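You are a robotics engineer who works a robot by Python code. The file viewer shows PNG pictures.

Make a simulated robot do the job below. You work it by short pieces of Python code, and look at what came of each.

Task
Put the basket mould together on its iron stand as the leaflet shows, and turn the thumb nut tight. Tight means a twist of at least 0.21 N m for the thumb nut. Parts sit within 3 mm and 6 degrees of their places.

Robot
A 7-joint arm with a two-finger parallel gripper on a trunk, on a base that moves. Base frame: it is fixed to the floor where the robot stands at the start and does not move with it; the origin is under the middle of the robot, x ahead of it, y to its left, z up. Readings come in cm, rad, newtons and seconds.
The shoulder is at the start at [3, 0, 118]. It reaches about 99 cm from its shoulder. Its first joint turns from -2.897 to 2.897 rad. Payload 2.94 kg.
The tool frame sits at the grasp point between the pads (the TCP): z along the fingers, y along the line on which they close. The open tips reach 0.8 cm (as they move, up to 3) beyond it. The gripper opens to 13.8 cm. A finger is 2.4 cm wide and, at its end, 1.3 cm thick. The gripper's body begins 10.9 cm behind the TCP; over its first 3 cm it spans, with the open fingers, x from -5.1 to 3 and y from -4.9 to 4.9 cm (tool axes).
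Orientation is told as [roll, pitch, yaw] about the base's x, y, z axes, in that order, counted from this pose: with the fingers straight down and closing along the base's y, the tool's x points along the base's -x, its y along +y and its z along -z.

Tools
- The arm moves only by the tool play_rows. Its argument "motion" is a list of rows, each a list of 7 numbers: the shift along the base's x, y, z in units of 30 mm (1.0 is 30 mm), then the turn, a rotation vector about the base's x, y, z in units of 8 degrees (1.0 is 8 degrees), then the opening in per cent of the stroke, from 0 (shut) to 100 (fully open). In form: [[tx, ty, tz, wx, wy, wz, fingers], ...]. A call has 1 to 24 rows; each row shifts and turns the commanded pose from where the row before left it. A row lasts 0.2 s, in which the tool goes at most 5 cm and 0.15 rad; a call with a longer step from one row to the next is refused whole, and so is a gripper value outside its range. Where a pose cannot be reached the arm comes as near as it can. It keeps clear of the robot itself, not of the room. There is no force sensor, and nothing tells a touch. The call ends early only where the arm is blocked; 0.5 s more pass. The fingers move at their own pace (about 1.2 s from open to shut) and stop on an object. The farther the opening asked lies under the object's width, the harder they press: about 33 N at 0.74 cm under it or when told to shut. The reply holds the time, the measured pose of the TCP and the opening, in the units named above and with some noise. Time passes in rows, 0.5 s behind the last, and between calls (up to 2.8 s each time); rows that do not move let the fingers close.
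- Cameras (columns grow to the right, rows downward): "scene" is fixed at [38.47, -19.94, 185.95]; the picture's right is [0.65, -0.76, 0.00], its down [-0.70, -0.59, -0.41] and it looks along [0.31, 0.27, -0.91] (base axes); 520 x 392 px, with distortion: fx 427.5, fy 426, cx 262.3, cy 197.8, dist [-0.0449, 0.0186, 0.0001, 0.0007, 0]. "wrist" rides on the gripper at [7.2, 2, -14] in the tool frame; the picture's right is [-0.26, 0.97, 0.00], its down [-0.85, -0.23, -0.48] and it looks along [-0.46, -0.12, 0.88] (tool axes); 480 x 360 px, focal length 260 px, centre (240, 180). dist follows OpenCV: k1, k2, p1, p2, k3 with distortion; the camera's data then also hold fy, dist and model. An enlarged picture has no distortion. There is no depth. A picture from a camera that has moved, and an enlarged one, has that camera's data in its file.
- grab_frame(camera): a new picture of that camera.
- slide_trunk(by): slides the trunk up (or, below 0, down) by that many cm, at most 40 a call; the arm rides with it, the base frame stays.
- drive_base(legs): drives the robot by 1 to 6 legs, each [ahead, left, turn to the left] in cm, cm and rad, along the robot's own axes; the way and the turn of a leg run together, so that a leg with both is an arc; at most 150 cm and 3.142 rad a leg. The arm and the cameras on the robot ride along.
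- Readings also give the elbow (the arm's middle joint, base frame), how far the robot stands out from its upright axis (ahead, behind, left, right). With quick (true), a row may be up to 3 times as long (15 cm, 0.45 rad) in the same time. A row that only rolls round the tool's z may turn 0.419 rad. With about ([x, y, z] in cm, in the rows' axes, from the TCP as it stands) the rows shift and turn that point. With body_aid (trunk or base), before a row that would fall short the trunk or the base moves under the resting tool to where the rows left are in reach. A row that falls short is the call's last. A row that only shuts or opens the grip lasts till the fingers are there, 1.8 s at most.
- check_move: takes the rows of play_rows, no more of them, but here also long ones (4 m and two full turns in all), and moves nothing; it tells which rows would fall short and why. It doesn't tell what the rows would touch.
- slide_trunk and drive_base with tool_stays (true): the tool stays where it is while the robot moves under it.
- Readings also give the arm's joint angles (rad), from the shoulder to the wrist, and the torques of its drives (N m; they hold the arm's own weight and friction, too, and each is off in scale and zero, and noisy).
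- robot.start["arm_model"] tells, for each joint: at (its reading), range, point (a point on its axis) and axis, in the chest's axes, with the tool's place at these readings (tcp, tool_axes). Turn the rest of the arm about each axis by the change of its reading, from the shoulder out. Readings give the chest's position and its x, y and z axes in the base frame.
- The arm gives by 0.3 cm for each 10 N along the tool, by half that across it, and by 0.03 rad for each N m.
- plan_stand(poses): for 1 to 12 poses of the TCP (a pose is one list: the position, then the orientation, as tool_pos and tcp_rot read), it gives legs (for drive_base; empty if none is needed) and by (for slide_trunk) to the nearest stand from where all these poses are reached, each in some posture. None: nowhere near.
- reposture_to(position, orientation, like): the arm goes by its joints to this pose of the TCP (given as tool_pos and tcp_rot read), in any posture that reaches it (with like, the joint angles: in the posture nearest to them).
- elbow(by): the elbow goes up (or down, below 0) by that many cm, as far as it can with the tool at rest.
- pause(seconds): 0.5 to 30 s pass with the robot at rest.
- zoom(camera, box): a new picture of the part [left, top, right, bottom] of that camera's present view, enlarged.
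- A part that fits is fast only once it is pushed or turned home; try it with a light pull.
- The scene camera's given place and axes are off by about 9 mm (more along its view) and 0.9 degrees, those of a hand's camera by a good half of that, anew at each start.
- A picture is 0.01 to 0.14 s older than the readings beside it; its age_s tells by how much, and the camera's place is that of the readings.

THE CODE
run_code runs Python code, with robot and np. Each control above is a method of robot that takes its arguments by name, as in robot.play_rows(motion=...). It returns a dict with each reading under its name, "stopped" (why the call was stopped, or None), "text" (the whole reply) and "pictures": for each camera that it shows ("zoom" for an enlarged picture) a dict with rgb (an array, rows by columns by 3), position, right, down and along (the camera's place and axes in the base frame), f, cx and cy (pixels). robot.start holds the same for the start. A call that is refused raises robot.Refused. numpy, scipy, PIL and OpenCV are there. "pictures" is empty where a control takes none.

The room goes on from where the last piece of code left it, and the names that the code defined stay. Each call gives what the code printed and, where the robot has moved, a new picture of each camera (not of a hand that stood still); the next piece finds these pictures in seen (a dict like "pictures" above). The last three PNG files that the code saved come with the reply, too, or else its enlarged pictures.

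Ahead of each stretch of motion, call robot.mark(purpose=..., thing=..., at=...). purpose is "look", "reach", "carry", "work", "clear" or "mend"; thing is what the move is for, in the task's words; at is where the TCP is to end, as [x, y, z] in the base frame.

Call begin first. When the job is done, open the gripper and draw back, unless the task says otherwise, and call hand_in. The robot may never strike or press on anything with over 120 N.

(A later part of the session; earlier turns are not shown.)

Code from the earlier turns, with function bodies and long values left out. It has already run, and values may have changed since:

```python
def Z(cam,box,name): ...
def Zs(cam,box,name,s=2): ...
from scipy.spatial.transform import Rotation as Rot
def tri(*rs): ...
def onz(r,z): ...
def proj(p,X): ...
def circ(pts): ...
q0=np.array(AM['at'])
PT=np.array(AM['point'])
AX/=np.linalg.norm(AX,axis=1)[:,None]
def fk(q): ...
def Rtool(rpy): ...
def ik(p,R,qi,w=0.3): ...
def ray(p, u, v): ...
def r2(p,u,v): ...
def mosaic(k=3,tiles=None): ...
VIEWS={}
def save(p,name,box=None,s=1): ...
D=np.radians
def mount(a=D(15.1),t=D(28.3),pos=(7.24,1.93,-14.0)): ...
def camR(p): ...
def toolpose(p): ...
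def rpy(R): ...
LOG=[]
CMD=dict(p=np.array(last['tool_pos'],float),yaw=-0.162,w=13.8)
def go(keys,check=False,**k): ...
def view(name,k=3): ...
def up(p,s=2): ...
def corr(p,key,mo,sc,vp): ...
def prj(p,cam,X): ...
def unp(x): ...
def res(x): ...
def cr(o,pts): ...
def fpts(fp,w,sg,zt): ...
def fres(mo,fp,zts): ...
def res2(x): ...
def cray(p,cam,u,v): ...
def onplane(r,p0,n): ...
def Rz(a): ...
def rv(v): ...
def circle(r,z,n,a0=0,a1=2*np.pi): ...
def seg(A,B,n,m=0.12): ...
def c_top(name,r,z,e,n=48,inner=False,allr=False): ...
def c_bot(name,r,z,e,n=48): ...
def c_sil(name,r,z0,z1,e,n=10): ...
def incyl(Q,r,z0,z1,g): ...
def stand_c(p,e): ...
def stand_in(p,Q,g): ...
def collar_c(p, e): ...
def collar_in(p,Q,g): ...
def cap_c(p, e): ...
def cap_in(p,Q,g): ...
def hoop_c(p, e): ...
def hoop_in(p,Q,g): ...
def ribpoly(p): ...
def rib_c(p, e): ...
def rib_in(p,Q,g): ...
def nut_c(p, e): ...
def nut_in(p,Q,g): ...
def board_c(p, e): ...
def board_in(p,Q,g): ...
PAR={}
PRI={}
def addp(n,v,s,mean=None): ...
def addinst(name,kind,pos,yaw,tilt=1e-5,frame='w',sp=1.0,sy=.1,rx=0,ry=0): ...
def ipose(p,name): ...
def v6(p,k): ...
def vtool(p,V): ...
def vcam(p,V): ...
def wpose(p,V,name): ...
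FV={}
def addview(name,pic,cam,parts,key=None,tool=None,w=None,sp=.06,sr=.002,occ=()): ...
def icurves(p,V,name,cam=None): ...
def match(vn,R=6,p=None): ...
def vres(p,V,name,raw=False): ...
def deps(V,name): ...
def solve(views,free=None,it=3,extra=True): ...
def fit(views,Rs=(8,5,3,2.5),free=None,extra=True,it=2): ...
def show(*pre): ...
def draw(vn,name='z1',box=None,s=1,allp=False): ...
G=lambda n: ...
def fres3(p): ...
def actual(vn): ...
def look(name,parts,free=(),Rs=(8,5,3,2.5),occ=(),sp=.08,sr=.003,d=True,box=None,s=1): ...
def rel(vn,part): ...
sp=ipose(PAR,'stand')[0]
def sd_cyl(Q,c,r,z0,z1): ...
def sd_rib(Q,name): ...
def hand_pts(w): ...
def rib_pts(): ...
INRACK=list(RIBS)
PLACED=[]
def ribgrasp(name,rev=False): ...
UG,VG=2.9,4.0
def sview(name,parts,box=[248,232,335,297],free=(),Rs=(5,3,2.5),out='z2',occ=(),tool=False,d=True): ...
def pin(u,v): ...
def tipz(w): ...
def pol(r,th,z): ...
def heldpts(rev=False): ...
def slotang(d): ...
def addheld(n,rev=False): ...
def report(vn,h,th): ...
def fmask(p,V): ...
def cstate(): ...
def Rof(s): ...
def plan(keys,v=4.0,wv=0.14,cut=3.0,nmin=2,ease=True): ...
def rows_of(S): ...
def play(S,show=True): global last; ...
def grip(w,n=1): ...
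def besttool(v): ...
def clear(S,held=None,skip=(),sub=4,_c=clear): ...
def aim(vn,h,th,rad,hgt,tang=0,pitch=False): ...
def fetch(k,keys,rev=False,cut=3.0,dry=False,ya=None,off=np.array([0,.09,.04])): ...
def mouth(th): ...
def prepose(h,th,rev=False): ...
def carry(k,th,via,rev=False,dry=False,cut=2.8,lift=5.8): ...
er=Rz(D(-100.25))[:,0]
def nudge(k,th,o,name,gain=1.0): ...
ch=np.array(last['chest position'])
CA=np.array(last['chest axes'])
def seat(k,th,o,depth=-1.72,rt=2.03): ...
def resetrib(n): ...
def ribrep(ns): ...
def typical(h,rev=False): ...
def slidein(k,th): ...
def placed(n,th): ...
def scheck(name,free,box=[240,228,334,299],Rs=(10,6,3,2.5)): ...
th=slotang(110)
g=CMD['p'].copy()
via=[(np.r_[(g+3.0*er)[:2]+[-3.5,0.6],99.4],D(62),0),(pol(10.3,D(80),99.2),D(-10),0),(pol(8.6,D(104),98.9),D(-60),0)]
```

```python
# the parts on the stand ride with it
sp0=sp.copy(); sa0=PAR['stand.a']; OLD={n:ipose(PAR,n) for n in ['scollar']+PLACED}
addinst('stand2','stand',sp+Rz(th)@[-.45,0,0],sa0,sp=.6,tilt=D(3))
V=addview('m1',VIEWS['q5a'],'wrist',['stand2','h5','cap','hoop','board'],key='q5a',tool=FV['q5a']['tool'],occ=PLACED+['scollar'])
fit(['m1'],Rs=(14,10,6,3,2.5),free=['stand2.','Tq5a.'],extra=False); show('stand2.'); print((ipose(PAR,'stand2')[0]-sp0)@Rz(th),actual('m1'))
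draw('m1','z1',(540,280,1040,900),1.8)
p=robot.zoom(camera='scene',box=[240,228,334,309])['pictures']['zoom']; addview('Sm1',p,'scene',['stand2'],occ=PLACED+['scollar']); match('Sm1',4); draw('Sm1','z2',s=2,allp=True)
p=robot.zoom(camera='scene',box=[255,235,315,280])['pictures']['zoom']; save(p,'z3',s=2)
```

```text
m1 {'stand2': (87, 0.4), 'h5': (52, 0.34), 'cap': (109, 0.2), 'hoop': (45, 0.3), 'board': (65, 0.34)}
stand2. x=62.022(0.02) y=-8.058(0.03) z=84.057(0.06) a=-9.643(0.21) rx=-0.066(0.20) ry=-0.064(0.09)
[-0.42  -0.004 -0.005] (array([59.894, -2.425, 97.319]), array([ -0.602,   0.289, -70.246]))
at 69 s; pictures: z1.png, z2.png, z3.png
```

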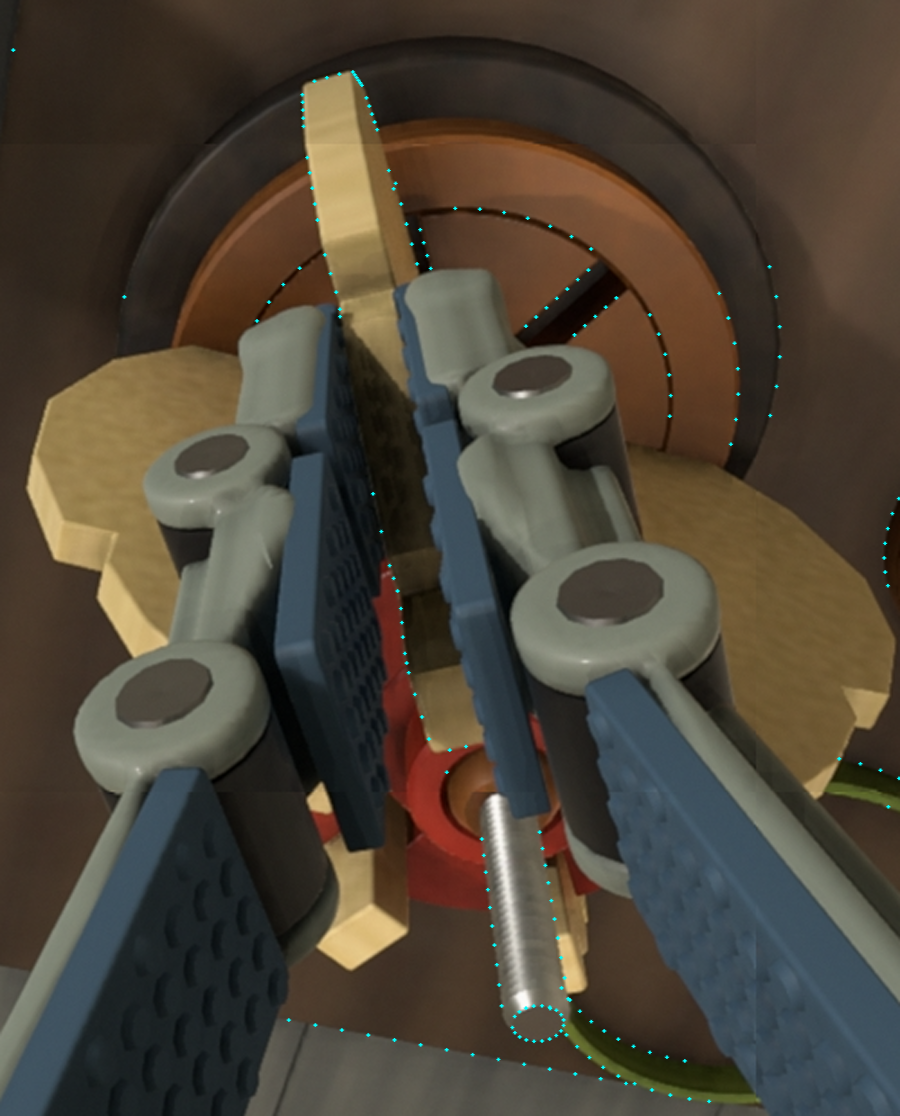

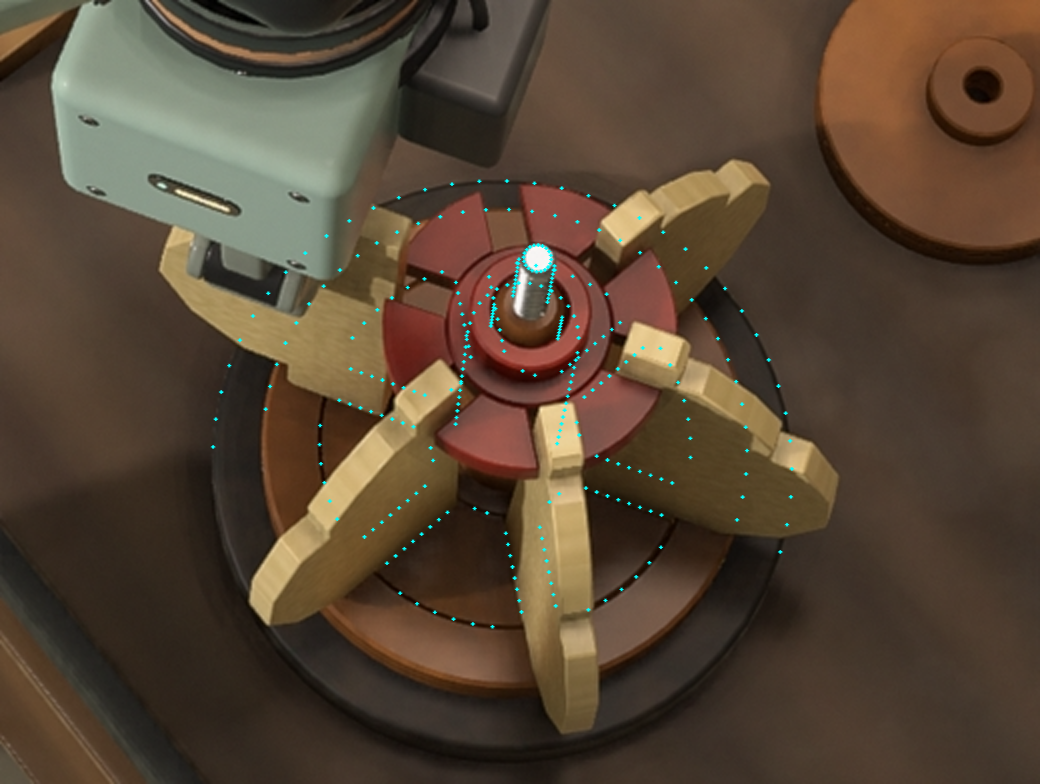

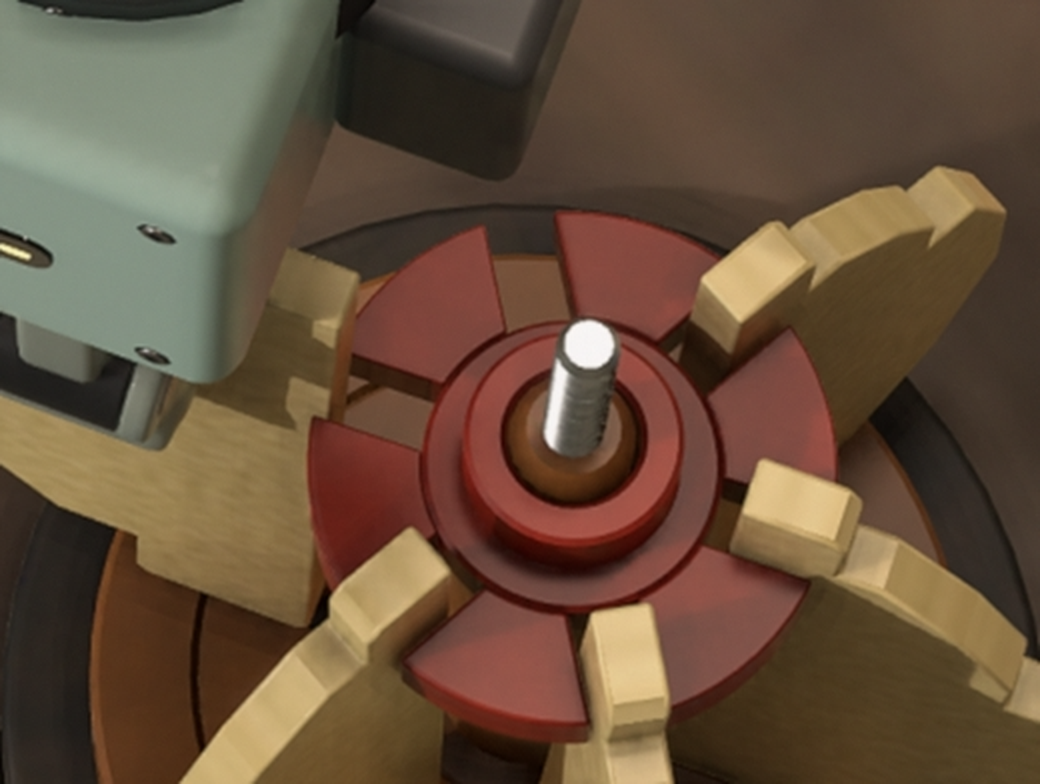

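```python
def wrenchJ(q,pt):
    R=np.eye(3);t=np.zeros(3);J=[]
    for i in range(7):
        a=R@AX[i]; o_=R@PT[i]+t; J.append(np.r_[np.cross(a,(CA@(pt-ch)-o_)/100)@CA,a@CA])
        Ri=Rot.from_rotvec(AX[i]*(q[i]-q0[i])).as_matrix(); t=R@(PT[i]-Ri@PT[i])+t; R=R@Ri
    return np.array(J)
dt=np.array(LOG[-1]['tau'])-np.array(LOG[-2]['tau']); q=np.array(LOG[-1]['q'])
t,R=wpose(PAR,FV['m1'],'h5')
for nm,pt in dict(collar=t+R@[0,0,-4.2],foot=t+R@[0,0,-14]).items():
    J=wrenchJ(q,pt)[:,:3]; w=1/np.array([.4,.5,.4,.4,.1,.1,.06]); F=np.linalg.lstsq(-J*w[:,None],dt*w,rcond=None)[0]; print(nm,'force on rib (radial,tang,z)',F@Rz(th),'res',-J@F-dt)
def movestand(t,a):
    global sp
    t0,a0=sp.copy(),PAR['stand.a']; dR=Rz(a-a0)
    for n in ['scollar']+PLACED:
        for get,put in ((lambda k:PAR[k],lambda k,v:PAR.__setitem__(k,v)),(lambda k:PRI[k][0],lambda k,v:PRI.__setitem__(k,(v,PRI[k][1])))):
            x=dR@(np.array([get(n+'.x'),get(n+'.y'),0])-[t0[0],t0[1],0])+[t[0],t[1],0]; put(n+'.x',x[0]); put(n+'.y',x[1]); put(n+'.a',get(n+'.a')+a-a0)
    PAR['stand.x'],PAR['stand.y'],PAR['stand.a']=t[0],t[1],a; sp=ipose(PAR,'stand')[0]
    for k in ('x','y','a'): PRI['stand.'+k]=(PAR['stand.'+k],PRI['stand.'+k][1])
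movestand(ipose(PAR,'stand2')[0],PAR['stand2.a']); th=slotang(110)
tl=vtool(PAR,FV['m1'])
p1_=robot.zoom(camera='scene',box=[240,228,334,309])['pictures']['zoom']
addview('Sm1',p1_,'scene',['stand','scollar','h5']+PLACED,key='q5a',tool=FV['q5a']['tool'],w=.8)
addview('Sm2',p,'scene',['stand','scollar','h5']+PLACED,key='q5a',tool=FV['q5a']['tool'],w=.8)
FV['q5a']['parts']=['stand','scollar','h5','cap','hoop','board']+PLACED
fit(['Sm1','Sm2','q5a'],Rs=(6,4,2.5,2.5),free=['stand.x','stand.y','stand.a','scollar.','h5.','Tq5a.']+[n+'.' for n in PLACED],extra=False); sp=ipose(PAR,'stand')[0]; th=slotang(110)
show('stand.','scollar.','h5.'); ribrep(PLACED); report('q5a','h5',th); print(mouth(th)); draw('Sm2','z1',s=2.5)
```

```text
collar force on rib (radial,tang,z) [9.301 2.294 2.335] res [-1.127 -0.986  0.244  1.29  -0.188 -0.121  0.12 ]
foot force on rib (radial,tang,z) [7.363 1.605 2.093] res [-1.708 -1.202  0.713  1.598 -0.261 -0.117  0.141]
Sm1 {'stand': (83, 0.19), 'scollar': (85, 0.37), 'h5': (21, 0.11), 's1': (64, 0.22), 's2': (63, 0.22), 's3': (46, 0.29), 's4': (61, 0.09)}
Sm2 {'stand': (61, 0.28), 'scollar': (86, 0.53), 'h5': (16, 0.19), 's1': (17, 0.25), 's2': (32, 0.41), 's3': (41, 0.44), 's4': (25, 0.2)}
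q5a {'stand': (88, 0.36), 'scollar': (14, 1.16), 'h5': (53, 0.39), 'cap': (109, 0.23), 'hoop': (44, 0.23), 'board': (65, 0.51), 's1': (7, 0.2), 's2': (15, 0.37), 's3': (31, 0.38), 's4': (39, 0.41)}
stand. x=62.030(0.00) y=-8.060(0.00) z=84.062(0.11) a=-9.707(0.14)
scollar. x=62.038(0.01) y=-8.135(0.00) z=94.770(0.01) a=-8.156(0.10) rx=-0.048(0.09) ry=-0.034(0.09)
h5. x=2.990(0.02) y=0.021(0.01) z=1.139(0.02) a=180.109(0.09) rx=0.040(0.04) ry=-0.101(0.08)
  s1 top [ 2.429  0.097 12.569] foot [ 1.996 -0.023 -1.424] yaw err -0.71 lean 1.76
  s2 top [ 2.335  0.003 12.496] foot [ 2.109  0.013 -1.502] yaw err 0.23 lean 0.92
  s3 top [ 2.154  0.016 12.571] foot [ 2.227  0.002 -1.429] yaw err 0.23 lean -0.3
  s4 top [ 2.445  0.066 12.569] foot [ 1.979  0.028 -1.423] yaw err -0.36 lean 1.9
(radial,tangential,height) {'top': array([ 3.013,  0.03 , 14.388]), 'tab_in': array([3.123, 0.191, 0.339]), 'tab_out': array([5.722, 0.17 , 0.359]), 'atcollar': array([ 3.044,  0.075, 10.488])} | collar centre [-0.073  0.018 10.708] mouth tang 0.109
(np.float64(0.10731010448743335), np.float64(0.0721340405724803), np.float64(-0.07329939707578405))
at 69 s; pictures: z1.png
```

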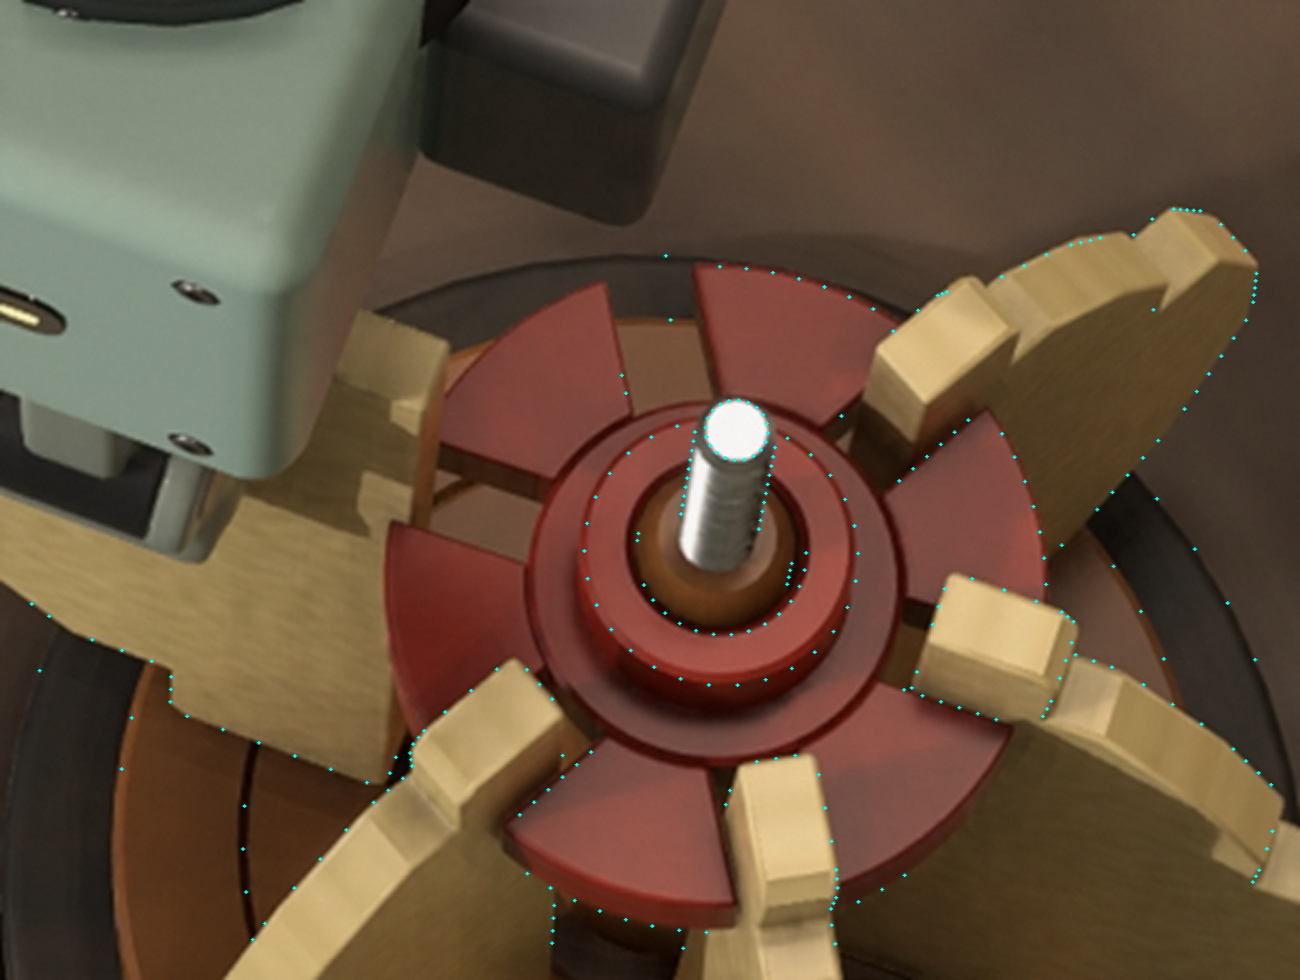

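```python
V=FV['Sm2']; cam=vcam(PAR,V); Rs=Rz(th)
for nm,q in dict(near_out=(390,522),near_in=(524,565),far_out=(442,443),far_in=(556,477)).items():
    print(nm,(onz(cray(V['pic'],cam,(q[0]+.5)/2.5,(q[1]+.5)/2.5),94.77)-sp)@Rs)
save(V['pic'],'z1',(120,110,260,260),8); draw('Sm2','z2',(120,110,260,260),8,allp=True)
pz=robot.zoom(camera='wrist',box=[225,175,305,235])['pictures']['zoom']; im=(255*(pz['rgb']/255.)**.6).astype(np.uint8); save(im,'z3',s=2.5)
```

```text
near_out [ 3.274  0.561 10.708]
near_in [ 1.829  0.517 10.708]
far_out [ 3.051 -0.417 10.708]
far_in [ 1.826 -0.478 10.708]
at 69 s; pictures: z1.png, z2.png, z3.png
```

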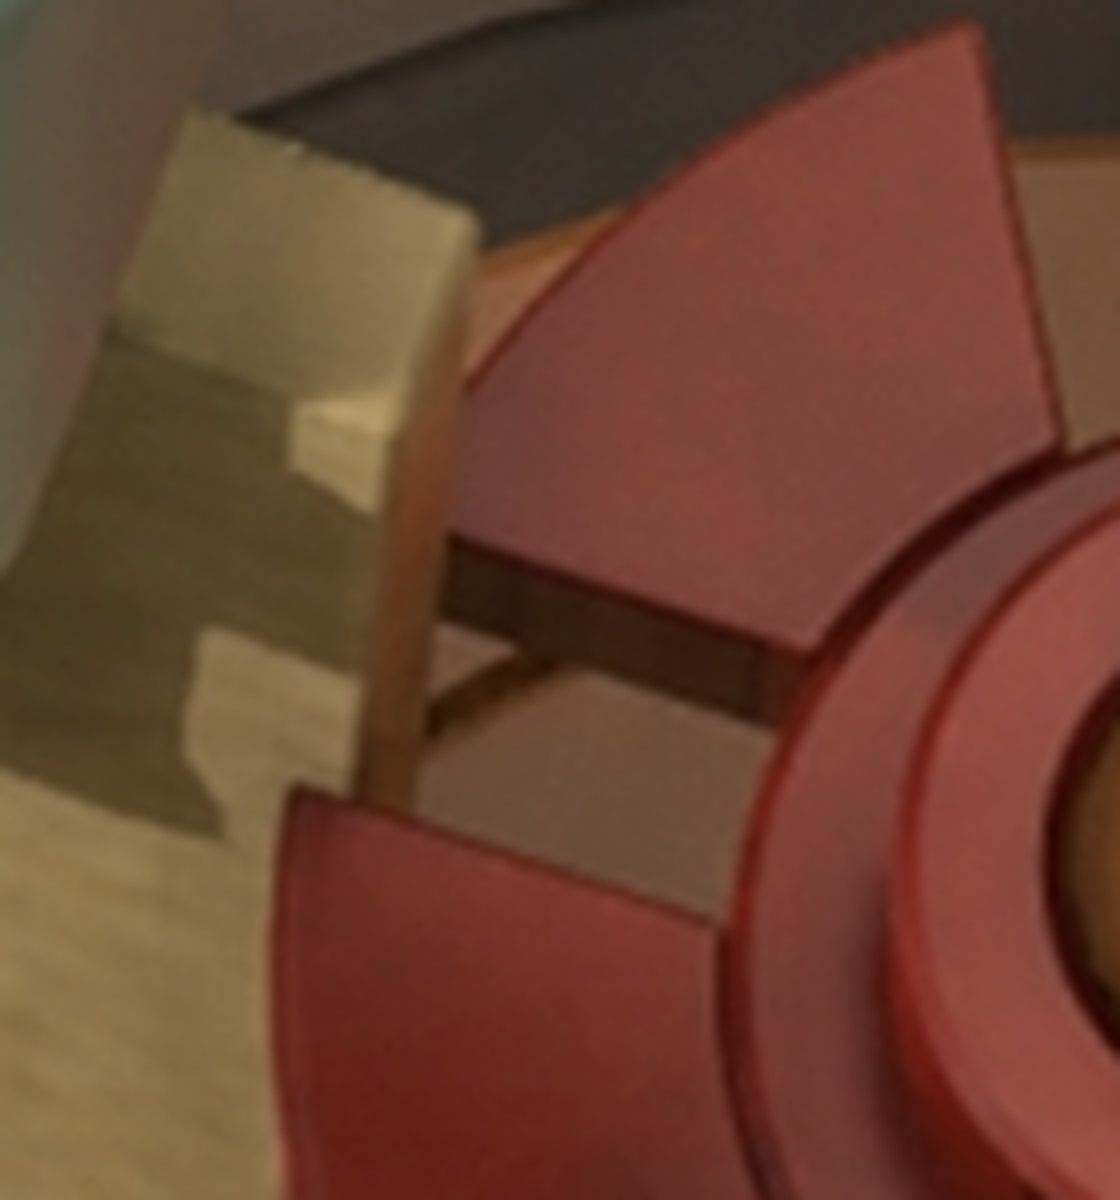

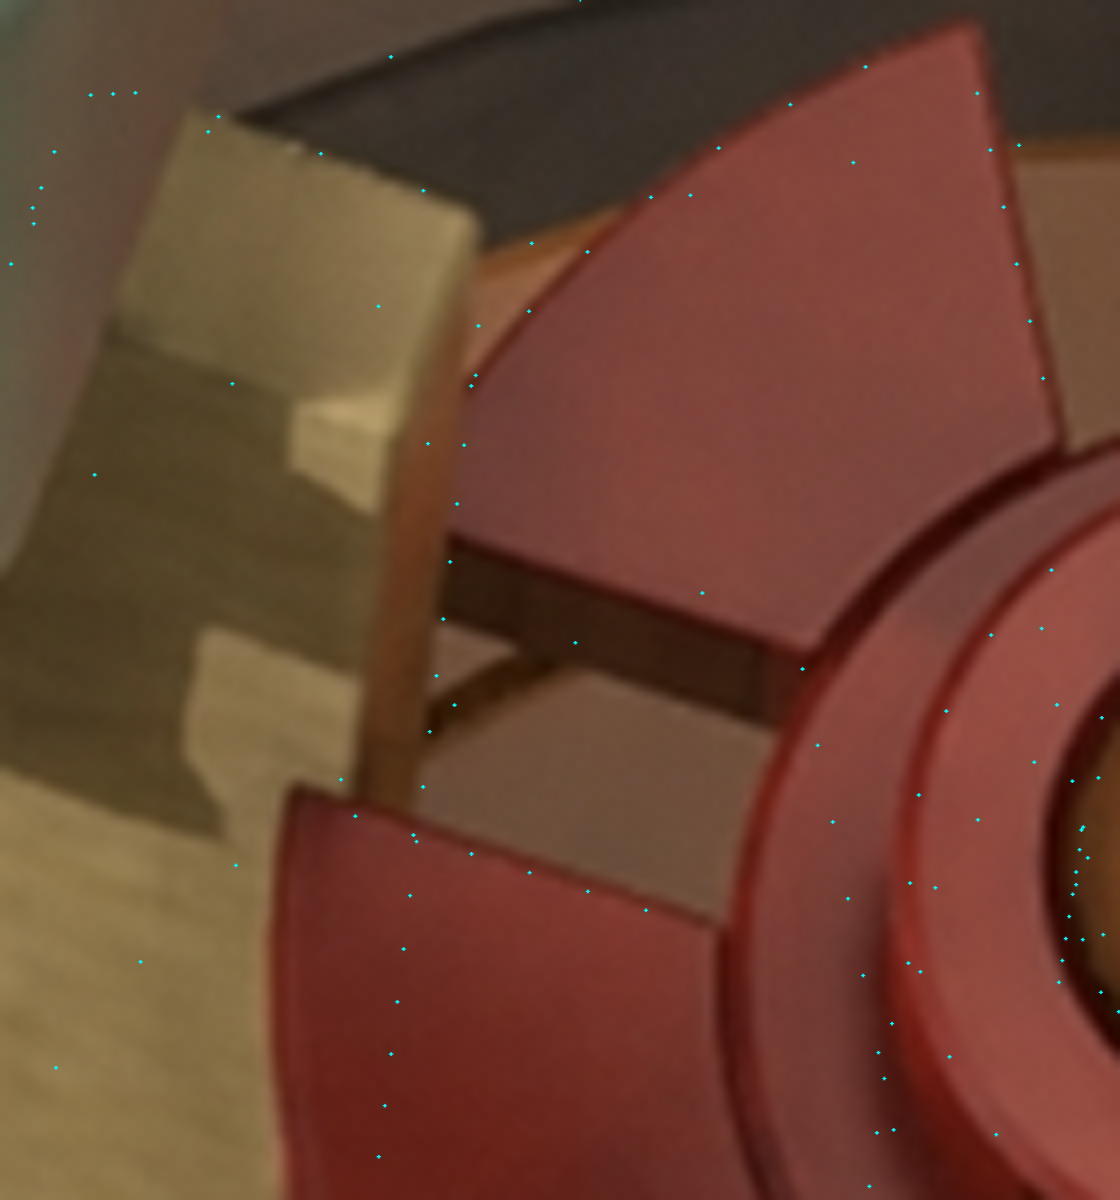

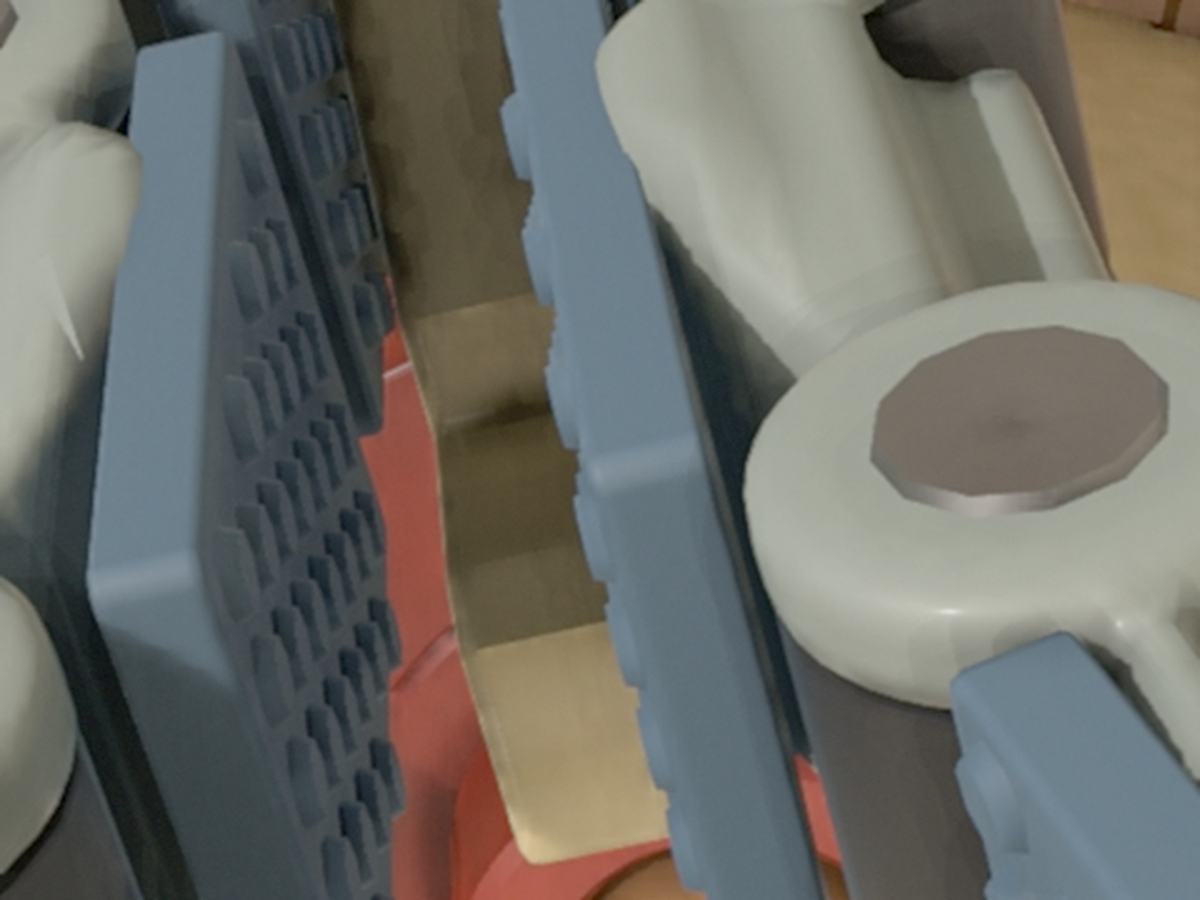

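```python
d=Rz(th)@[.9,0,.1]
robot.mark(purpose='mend',thing='rib 5',at=[float(x) for x in CMD['p']+d])
go([(CMD['p']+d,CMD['yaw'],0)],v=.6)
def both(name,h,th,box=[250,232,330,298],stand=True):
    v=view(name); tl=besttool(v); parts=['stand','scollar',h]+PLACED
    addview(name,v,'wrist',parts+['cap','hoop','board']+INRACK,tool=tl,sp=.15,sr=.004,occ=['rack'])
    p=robot.zoom(camera='scene',box=box)['pictures']['zoom']; addview('S'+name,p,'scene',parts,key=name,tool=tl,w=.8)
    fit([name],Rs=(10,5),free=[f'T{name}.'],extra=False)
    fit([name,'S'+name],Rs=(5,3,2.5),free=(['stand.x','stand.y','stand.a'] if stand else [])+['scollar.',h+'.',f'T{name}.']+[n+'.' for n in PLACED],extra=False)
    global sp; sp=ipose(PAR,'stand')[0]; th=slotang(np.degrees(th)); show('stand.',h+'.'); ribrep(PLACED)
    t,e=actual(name); print('tool minus cmd',(t-CMD['p'])@Rz(th),e); o=report(name,h,th)[0]; print(mouth(th))
    draw(name,'z1',(540,280,1040,900),1.8); draw('S'+name,'z2',s=2); return o,th
o,th=both('m2','h5',th)
```

```text
t 69.6 rows 3 cmd [59.876 -1.903 97.368] -70.53 [-0.084  0.235] | read [59.86, -2.02, 97.6] [-0.004, -0.003, -1.227] w 0.8 
   q [-0.03, 0.337, 0.124, 2.169, -0.075, 0.642, 1.271] tau [0.29, -7.73, 0.22, -7.93, 0.02, 0.08, -0.06] trunk [-40.0, 5.4]
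m2 {'stand': (80, 0.47), 'scollar': (16, 0.31), 'h5': (51, 0.44), 's1': (8, 0.77), 's2': (17, 0.38), 's3': (34, 0.59), 's4': (39, 0.44), 'cap': (110, 0.26), 'hoop': (43, 0.29), 'board': (61, 0.66), 'rib6': (13, 0.21)}
m2 {'stand': (83, 0.38), 'scollar': (20, 0.25), 'h5': (52, 0.39), 's1': (9, 0.51), 's2': (16, 0.12), 's3': (34, 0.3), 's4': (39, 0.42), 'cap': (110, 0.34), 'hoop': (43, 0.24), 'board': (64, 0.54), 'rib6': (13, 0.1)}
Sm2 {'stand': (87, 0.23), 'scollar': (88, 0.5), 'h5': (20, 0.17), 's1': (40, 0.26), 's2': (64, 0.21), 's3': (56, 0.21), 's4': (62, 0.17)}
stand. x=62.035(0.01) y=-8.061(0.01) z=84.062(0.11) a=-9.728(0.14)
h5. x=2.994(0.02) y=0.016(0.01) z=1.142(0.02) a=180.097(0.09) rx=0.018(0.04) ry=-0.111(0.09)
  s1 top [ 2.434  0.071 12.592] foot [ 1.976 -0.014 -1.401] yaw err -0.98 lean 1.87
  s2 top [ 2.405  0.007 12.486] foot [ 2.05   0.023 -1.509] yaw err 0.32 lean 1.45
  s3 top [ 2.393  0.026 12.585] foot [ 2.047  0.011 -1.411] yaw err 0.19 lean 1.42
  s4 top [ 2.456  0.024 12.58 ] foot [ 1.971  0.012 -1.412] yaw err -0.28 lean 1.98
tool minus cmd [-0.174  0.056  0.06 ] [ -0.284  -0.249 -70.32 ]
(radial,tangential,height) {'top': array([ 3.362, -0.043, 14.52 ]), 'tab_in': array([3.329, 0.032, 0.47 ]), 'tab_out': array([5.929, 0.009, 0.464]), 'atcollar': array([ 3.353, -0.022, 10.62 ])} | collar centre [-0.066  0.01  10.682] mouth tang 0.087
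(np.float64(0.08542921082264557), np.float64(0.055531780772304584), np.float64(-0.06616018606070337))
at 70 s; pictures: scene, wrist, z1.png, z2.png
```

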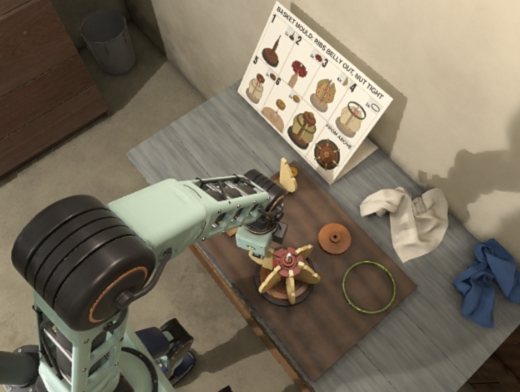

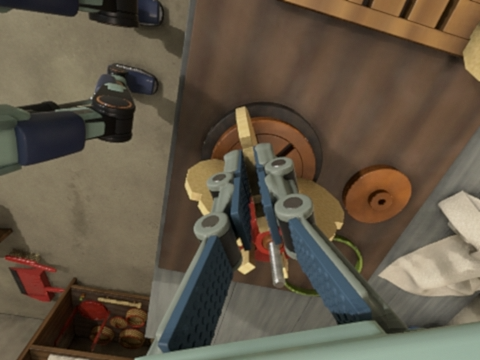

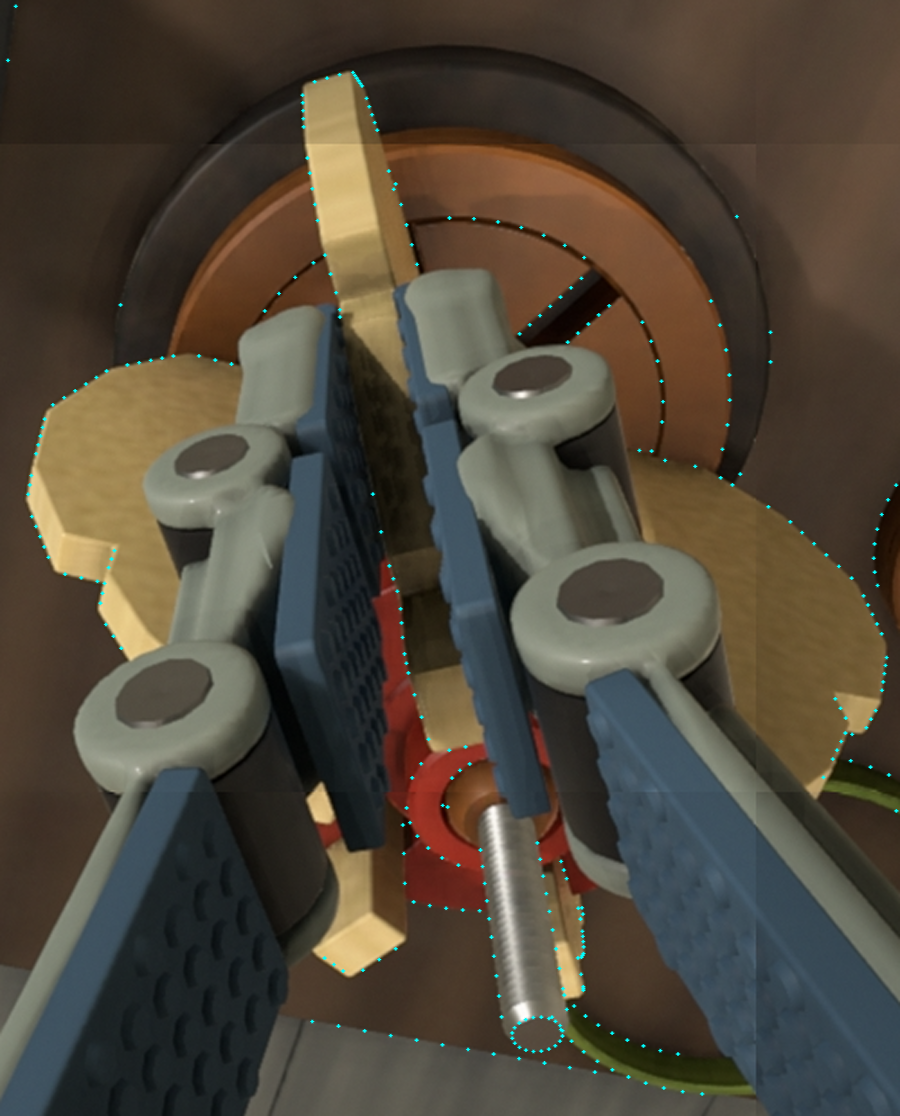

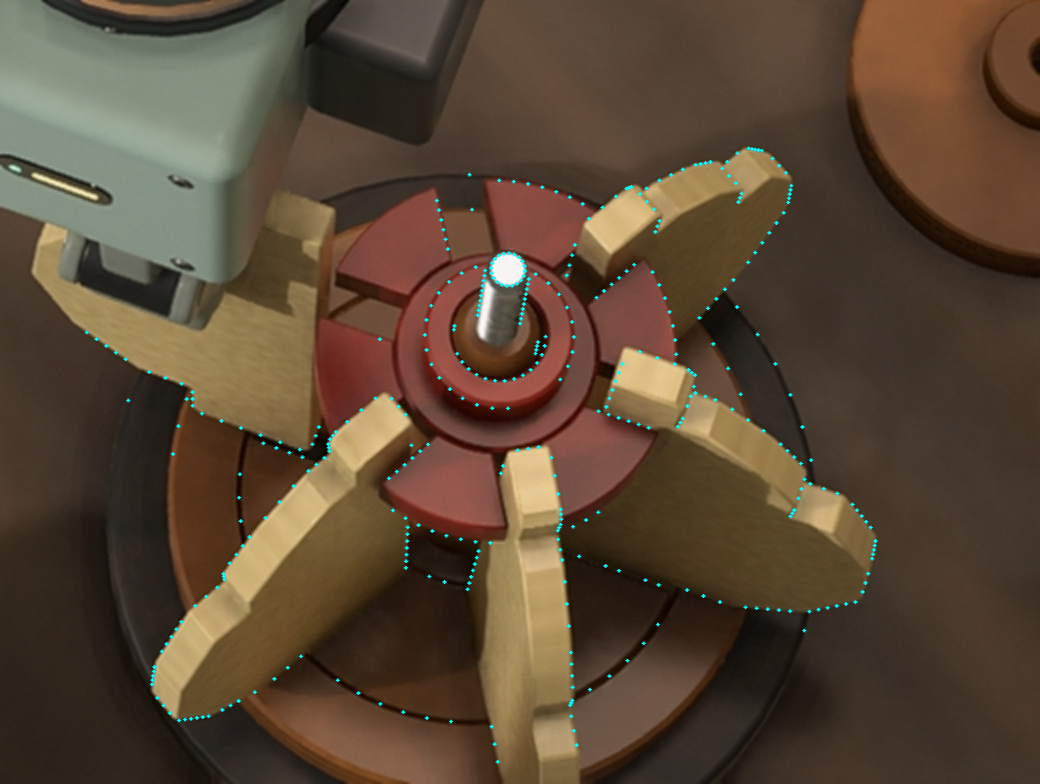

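```python
Rs=Rz(th); S=[]
for r,tt in [(.05,.09),(0,.09),(-.2,.09),(-.4,.09),(-.55,.09)]:
    s=cstate(); s[:3]+=Rs@[r,tt,0]; S.append(s)
play(S)
o,th=both('m3','h5',th)
```

```text
t 70.9 rows 5 cmd [59.982 -2.45  97.368] -70.53 [-0.084  0.235] | read [59.96, -2.54, 97.46] [-0.006, -0.001, -1.225] w 0.8 
   q [-0.017, 0.342, 0.12, 2.164, -0.072, 0.642, 1.253] tau [0.78, -8.11, 0.01, -8.14, 0.07, 0.04, -0.04] trunk [-40.0, 5.4]
m3 {'stand': (91, 0.37), 'scollar': (13, 0.54), 'h5': (50, 0.35), 's1': (6, 0.56), 's2': (14, 0.1), 's3': (36, 0.28), 's4': (40, 0.36), 'cap': (110, 0.31), 'hoop': (42, 0.32), 'board': (62, 0.63), 'rib6': (12, 0.15)}
m3 {'stand': (93, 0.36), 'scollar': (14, 0.54), 'h5': (53, 0.32), 's1': (6, 0.13), 's2': (12, 0.09), 's3': (37, 0.21), 's4': (40, 0.38), 'cap': (110, 0.32), 'hoop': (41, 0.24), 'board': (64, 0.53), 'rib6': (12, 0.13)}
Sm3 {'stand': (83, 0.25), 'scollar': (79, 0.46), 'h5': (16, 0.1), 's1': (40, 0.19), 's2': (64, 0.22), 's3': (56, 0.23), 's4': (63, 0.15)}
stand. x=62.036(0.01) y=-8.061(0.01) z=84.062(0.11) a=-9.683(0.13)
h5. x=2.991(0.02) y=0.031(0.01) z=1.137(0.02) a=180.254(0.10) rx=0.026(0.04) ry=-0.101(0.09)
  s1 top [ 2.419  0.087 12.559] foot [ 1.973 -0.014 -1.434] yaw err -1.07 lean 1.82
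  s2 top [ 2.407  0.002 12.495] foot [ 2.048  0.014 -1.501] yaw err 0.36 lean 1.47
  s3 top [ 2.483  0.005 12.611] foot [ 1.966 -0.    -1.38 ] yaw err 0.28 lean 2.12
  s4 top [ 2.444  0.046 12.58 ] foot [ 1.982  0.016 -1.412] yaw err -0.41 lean 1.89
tool minus cmd [-0.193  0.046 -0.004] [ -0.348  -0.178 -70.278]
(radial,tangential,height) {'top': array([ 2.793,  0.017, 14.448]), 'tab_in': array([2.775, 0.109, 0.398]), 'tab_out': array([5.375, 0.093, 0.395]), 'atcollar': array([ 2.788,  0.043, 10.548])} | collar centre [-0.066  0.021 10.682] mouth tang 0.105
(np.float64(0.10301909433246254), np.float64(0.07071581779032876), np.float64(-0.065556008880396))
at 71 s; pictures: scene, wrist, z1.png, z2.png
```

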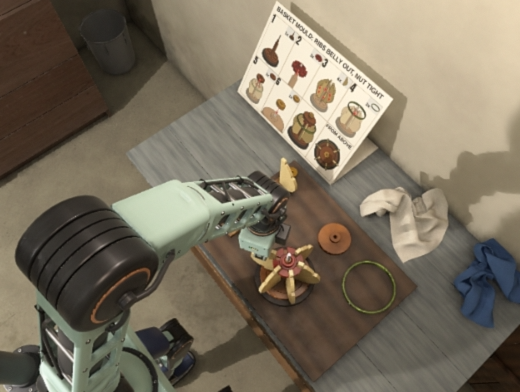

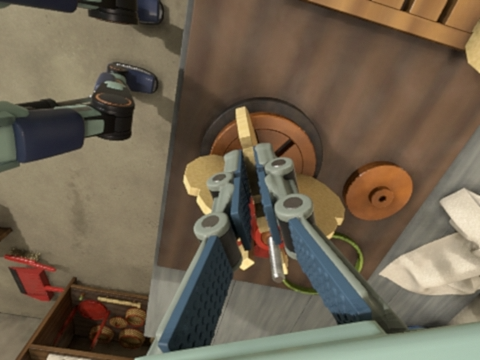

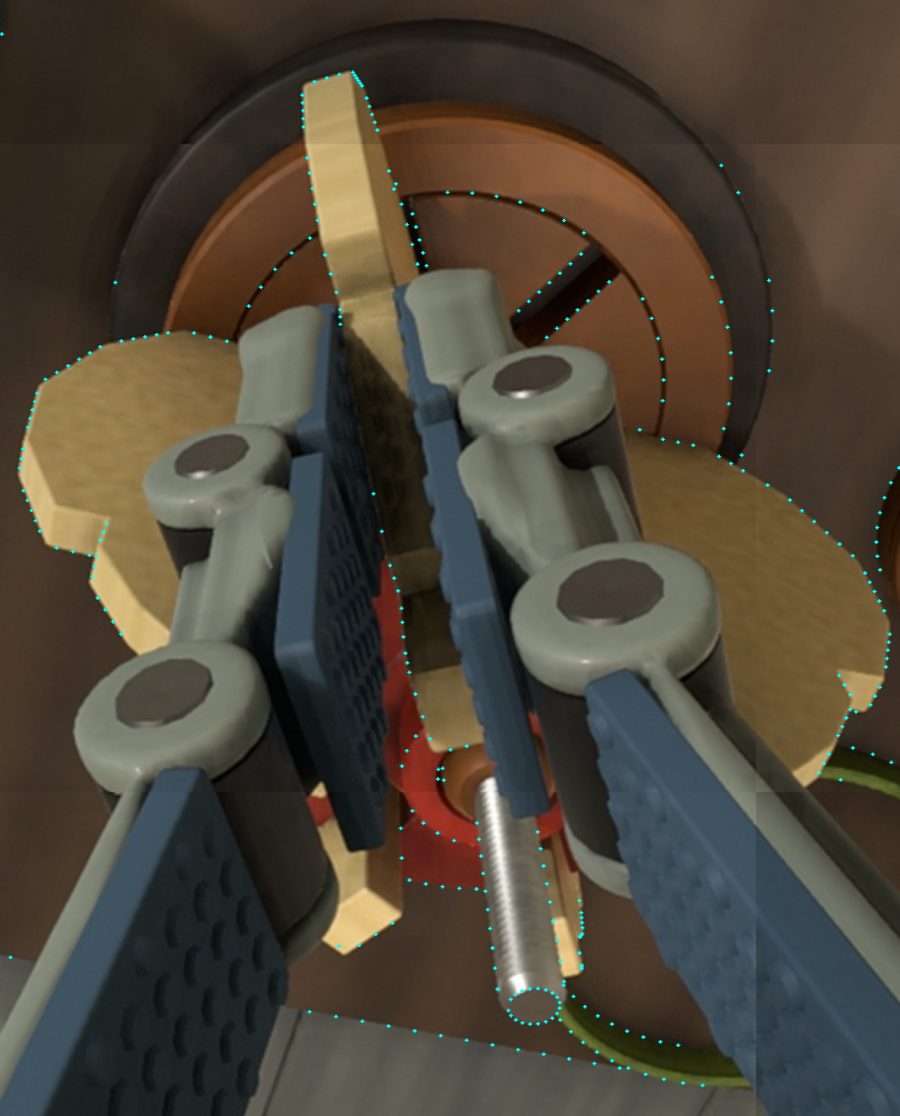

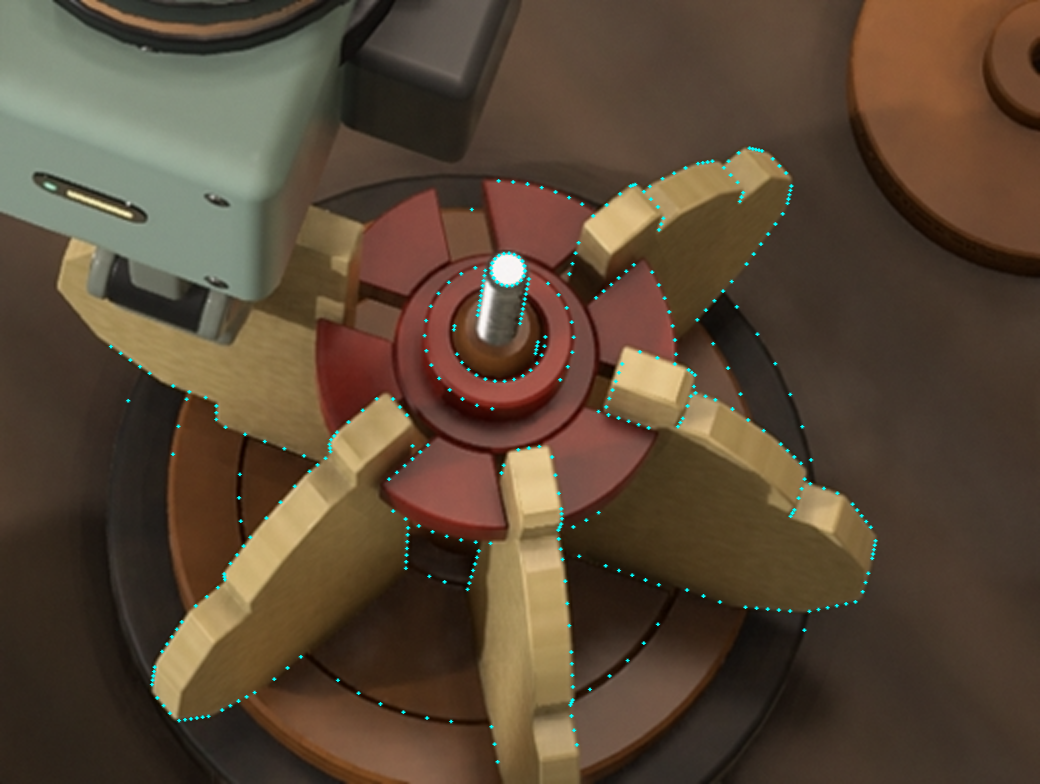

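```python
Rs=Rz(th); S=[]
robot.mark(purpose='carry',thing='rib 5',at=[float(x) for x in pol(2.0+UG,th,95.3)])
for r,f in [(-.25,.2),(-.5,.6),(-.68,1),(-.74,1)]:
    s=cstate(); s[:3]+=Rs@[r,-.015*f,-.08*f]; s[5:]+=(Rs[:,0]*D(-.4)*f)[:2]; S.append(s)
play(S)
o,th=both('m4','h5',th)
```

```text
t 72.0 rows 4 cmd [60.253 -3.139 97.288] -70.53 [ 0.055 -0.14 ] | read [60.38, -3.29, 97.38] [0.003, 0.002, -1.225] w 0.8 
   q [0.005, 0.347, 0.12, 2.159, -0.063, 0.637, 1.223] tau [0.44, -7.89, -0.09, -8.22, 0.05, 0.06, -0.05] trunk [-40.0, 5.4]
m4 {'stand': (82, 0.38), 'scollar': (8, 0.57), 'h5': (51, 0.38), 's1': (2, 0.22), 's2': (12, 0.18), 's3': (38, 0.2), 's4': (43, 0.37), 'cap': (111, 0.36), 'hoop': (47, 0.25), 'board': (61, 0.45), 'rib6': (13, 0.19)}
m4 {'stand': (85, 0.39), 'scollar': (7, 0.63), 'h5': (53, 0.37), 's1': (2, 0.12), 's2': (12, 0.15), 's3': (37, 0.17), 's4': (43, 0.4), 'cap': (111, 0.36), 'hoop': (48, 0.23), 'board': (66, 0.51), 'rib6': (13, 0.17)}
Sm4 {'stand': (69, 0.24), 'scollar': (67, 0.58), 'h5': (14, 0.09), 's1': (40, 0.23), 's2': (64, 0.22), 's3': (56, 0.22), 's4': (61, 0.17)}
stand. x=62.035(0.01) y=-8.055(0.01) z=84.062(0.11) a=-9.724(0.12)
h5. x=2.987(0.02) y=0.026(0.01) z=1.131(0.02) a=180.156(0.10) rx=0.054(0.04) ry=-0.082(0.09)
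  s1 top [ 2.411  0.097 12.532] foot [ 1.959 -0.002 -1.46 ] yaw err -1.08 lean 1.84
  s2 top [ 2.414 -0.006 12.516] foot [ 2.051  0.006 -1.48 ] yaw err 0.42 lean 1.49
  s3 top [ 2.477  0.008 12.595] foot [ 1.977 -0.005 -1.396] yaw err 0.31 lean 2.05
  s4 top [ 2.435  0.046 12.568] foot [ 1.987  0.023 -1.425] yaw err -0.38 lean 1.83
tool minus cmd [-0.247  0.025  0.014] [  0.102  -0.022 -70.274]
(radial,tangential,height) {'top': array([ 1.995, -0.002, 14.373]), 'tab_in': array([ 2.01 , -0.014,  0.323]), 'tab_out': array([ 4.61 , -0.032,  0.325]), 'atcollar': array([ 1.999, -0.006, 10.473])} | collar centre [-0.077  0.018 10.678] mouth tang 0.106
(np.float64(0.10455886057121316), np.float64(0.07044232035704859), np.float64(-0.07701200476684458))
at 72 s; pictures: scene, wrist, z1.png, z2.png
```

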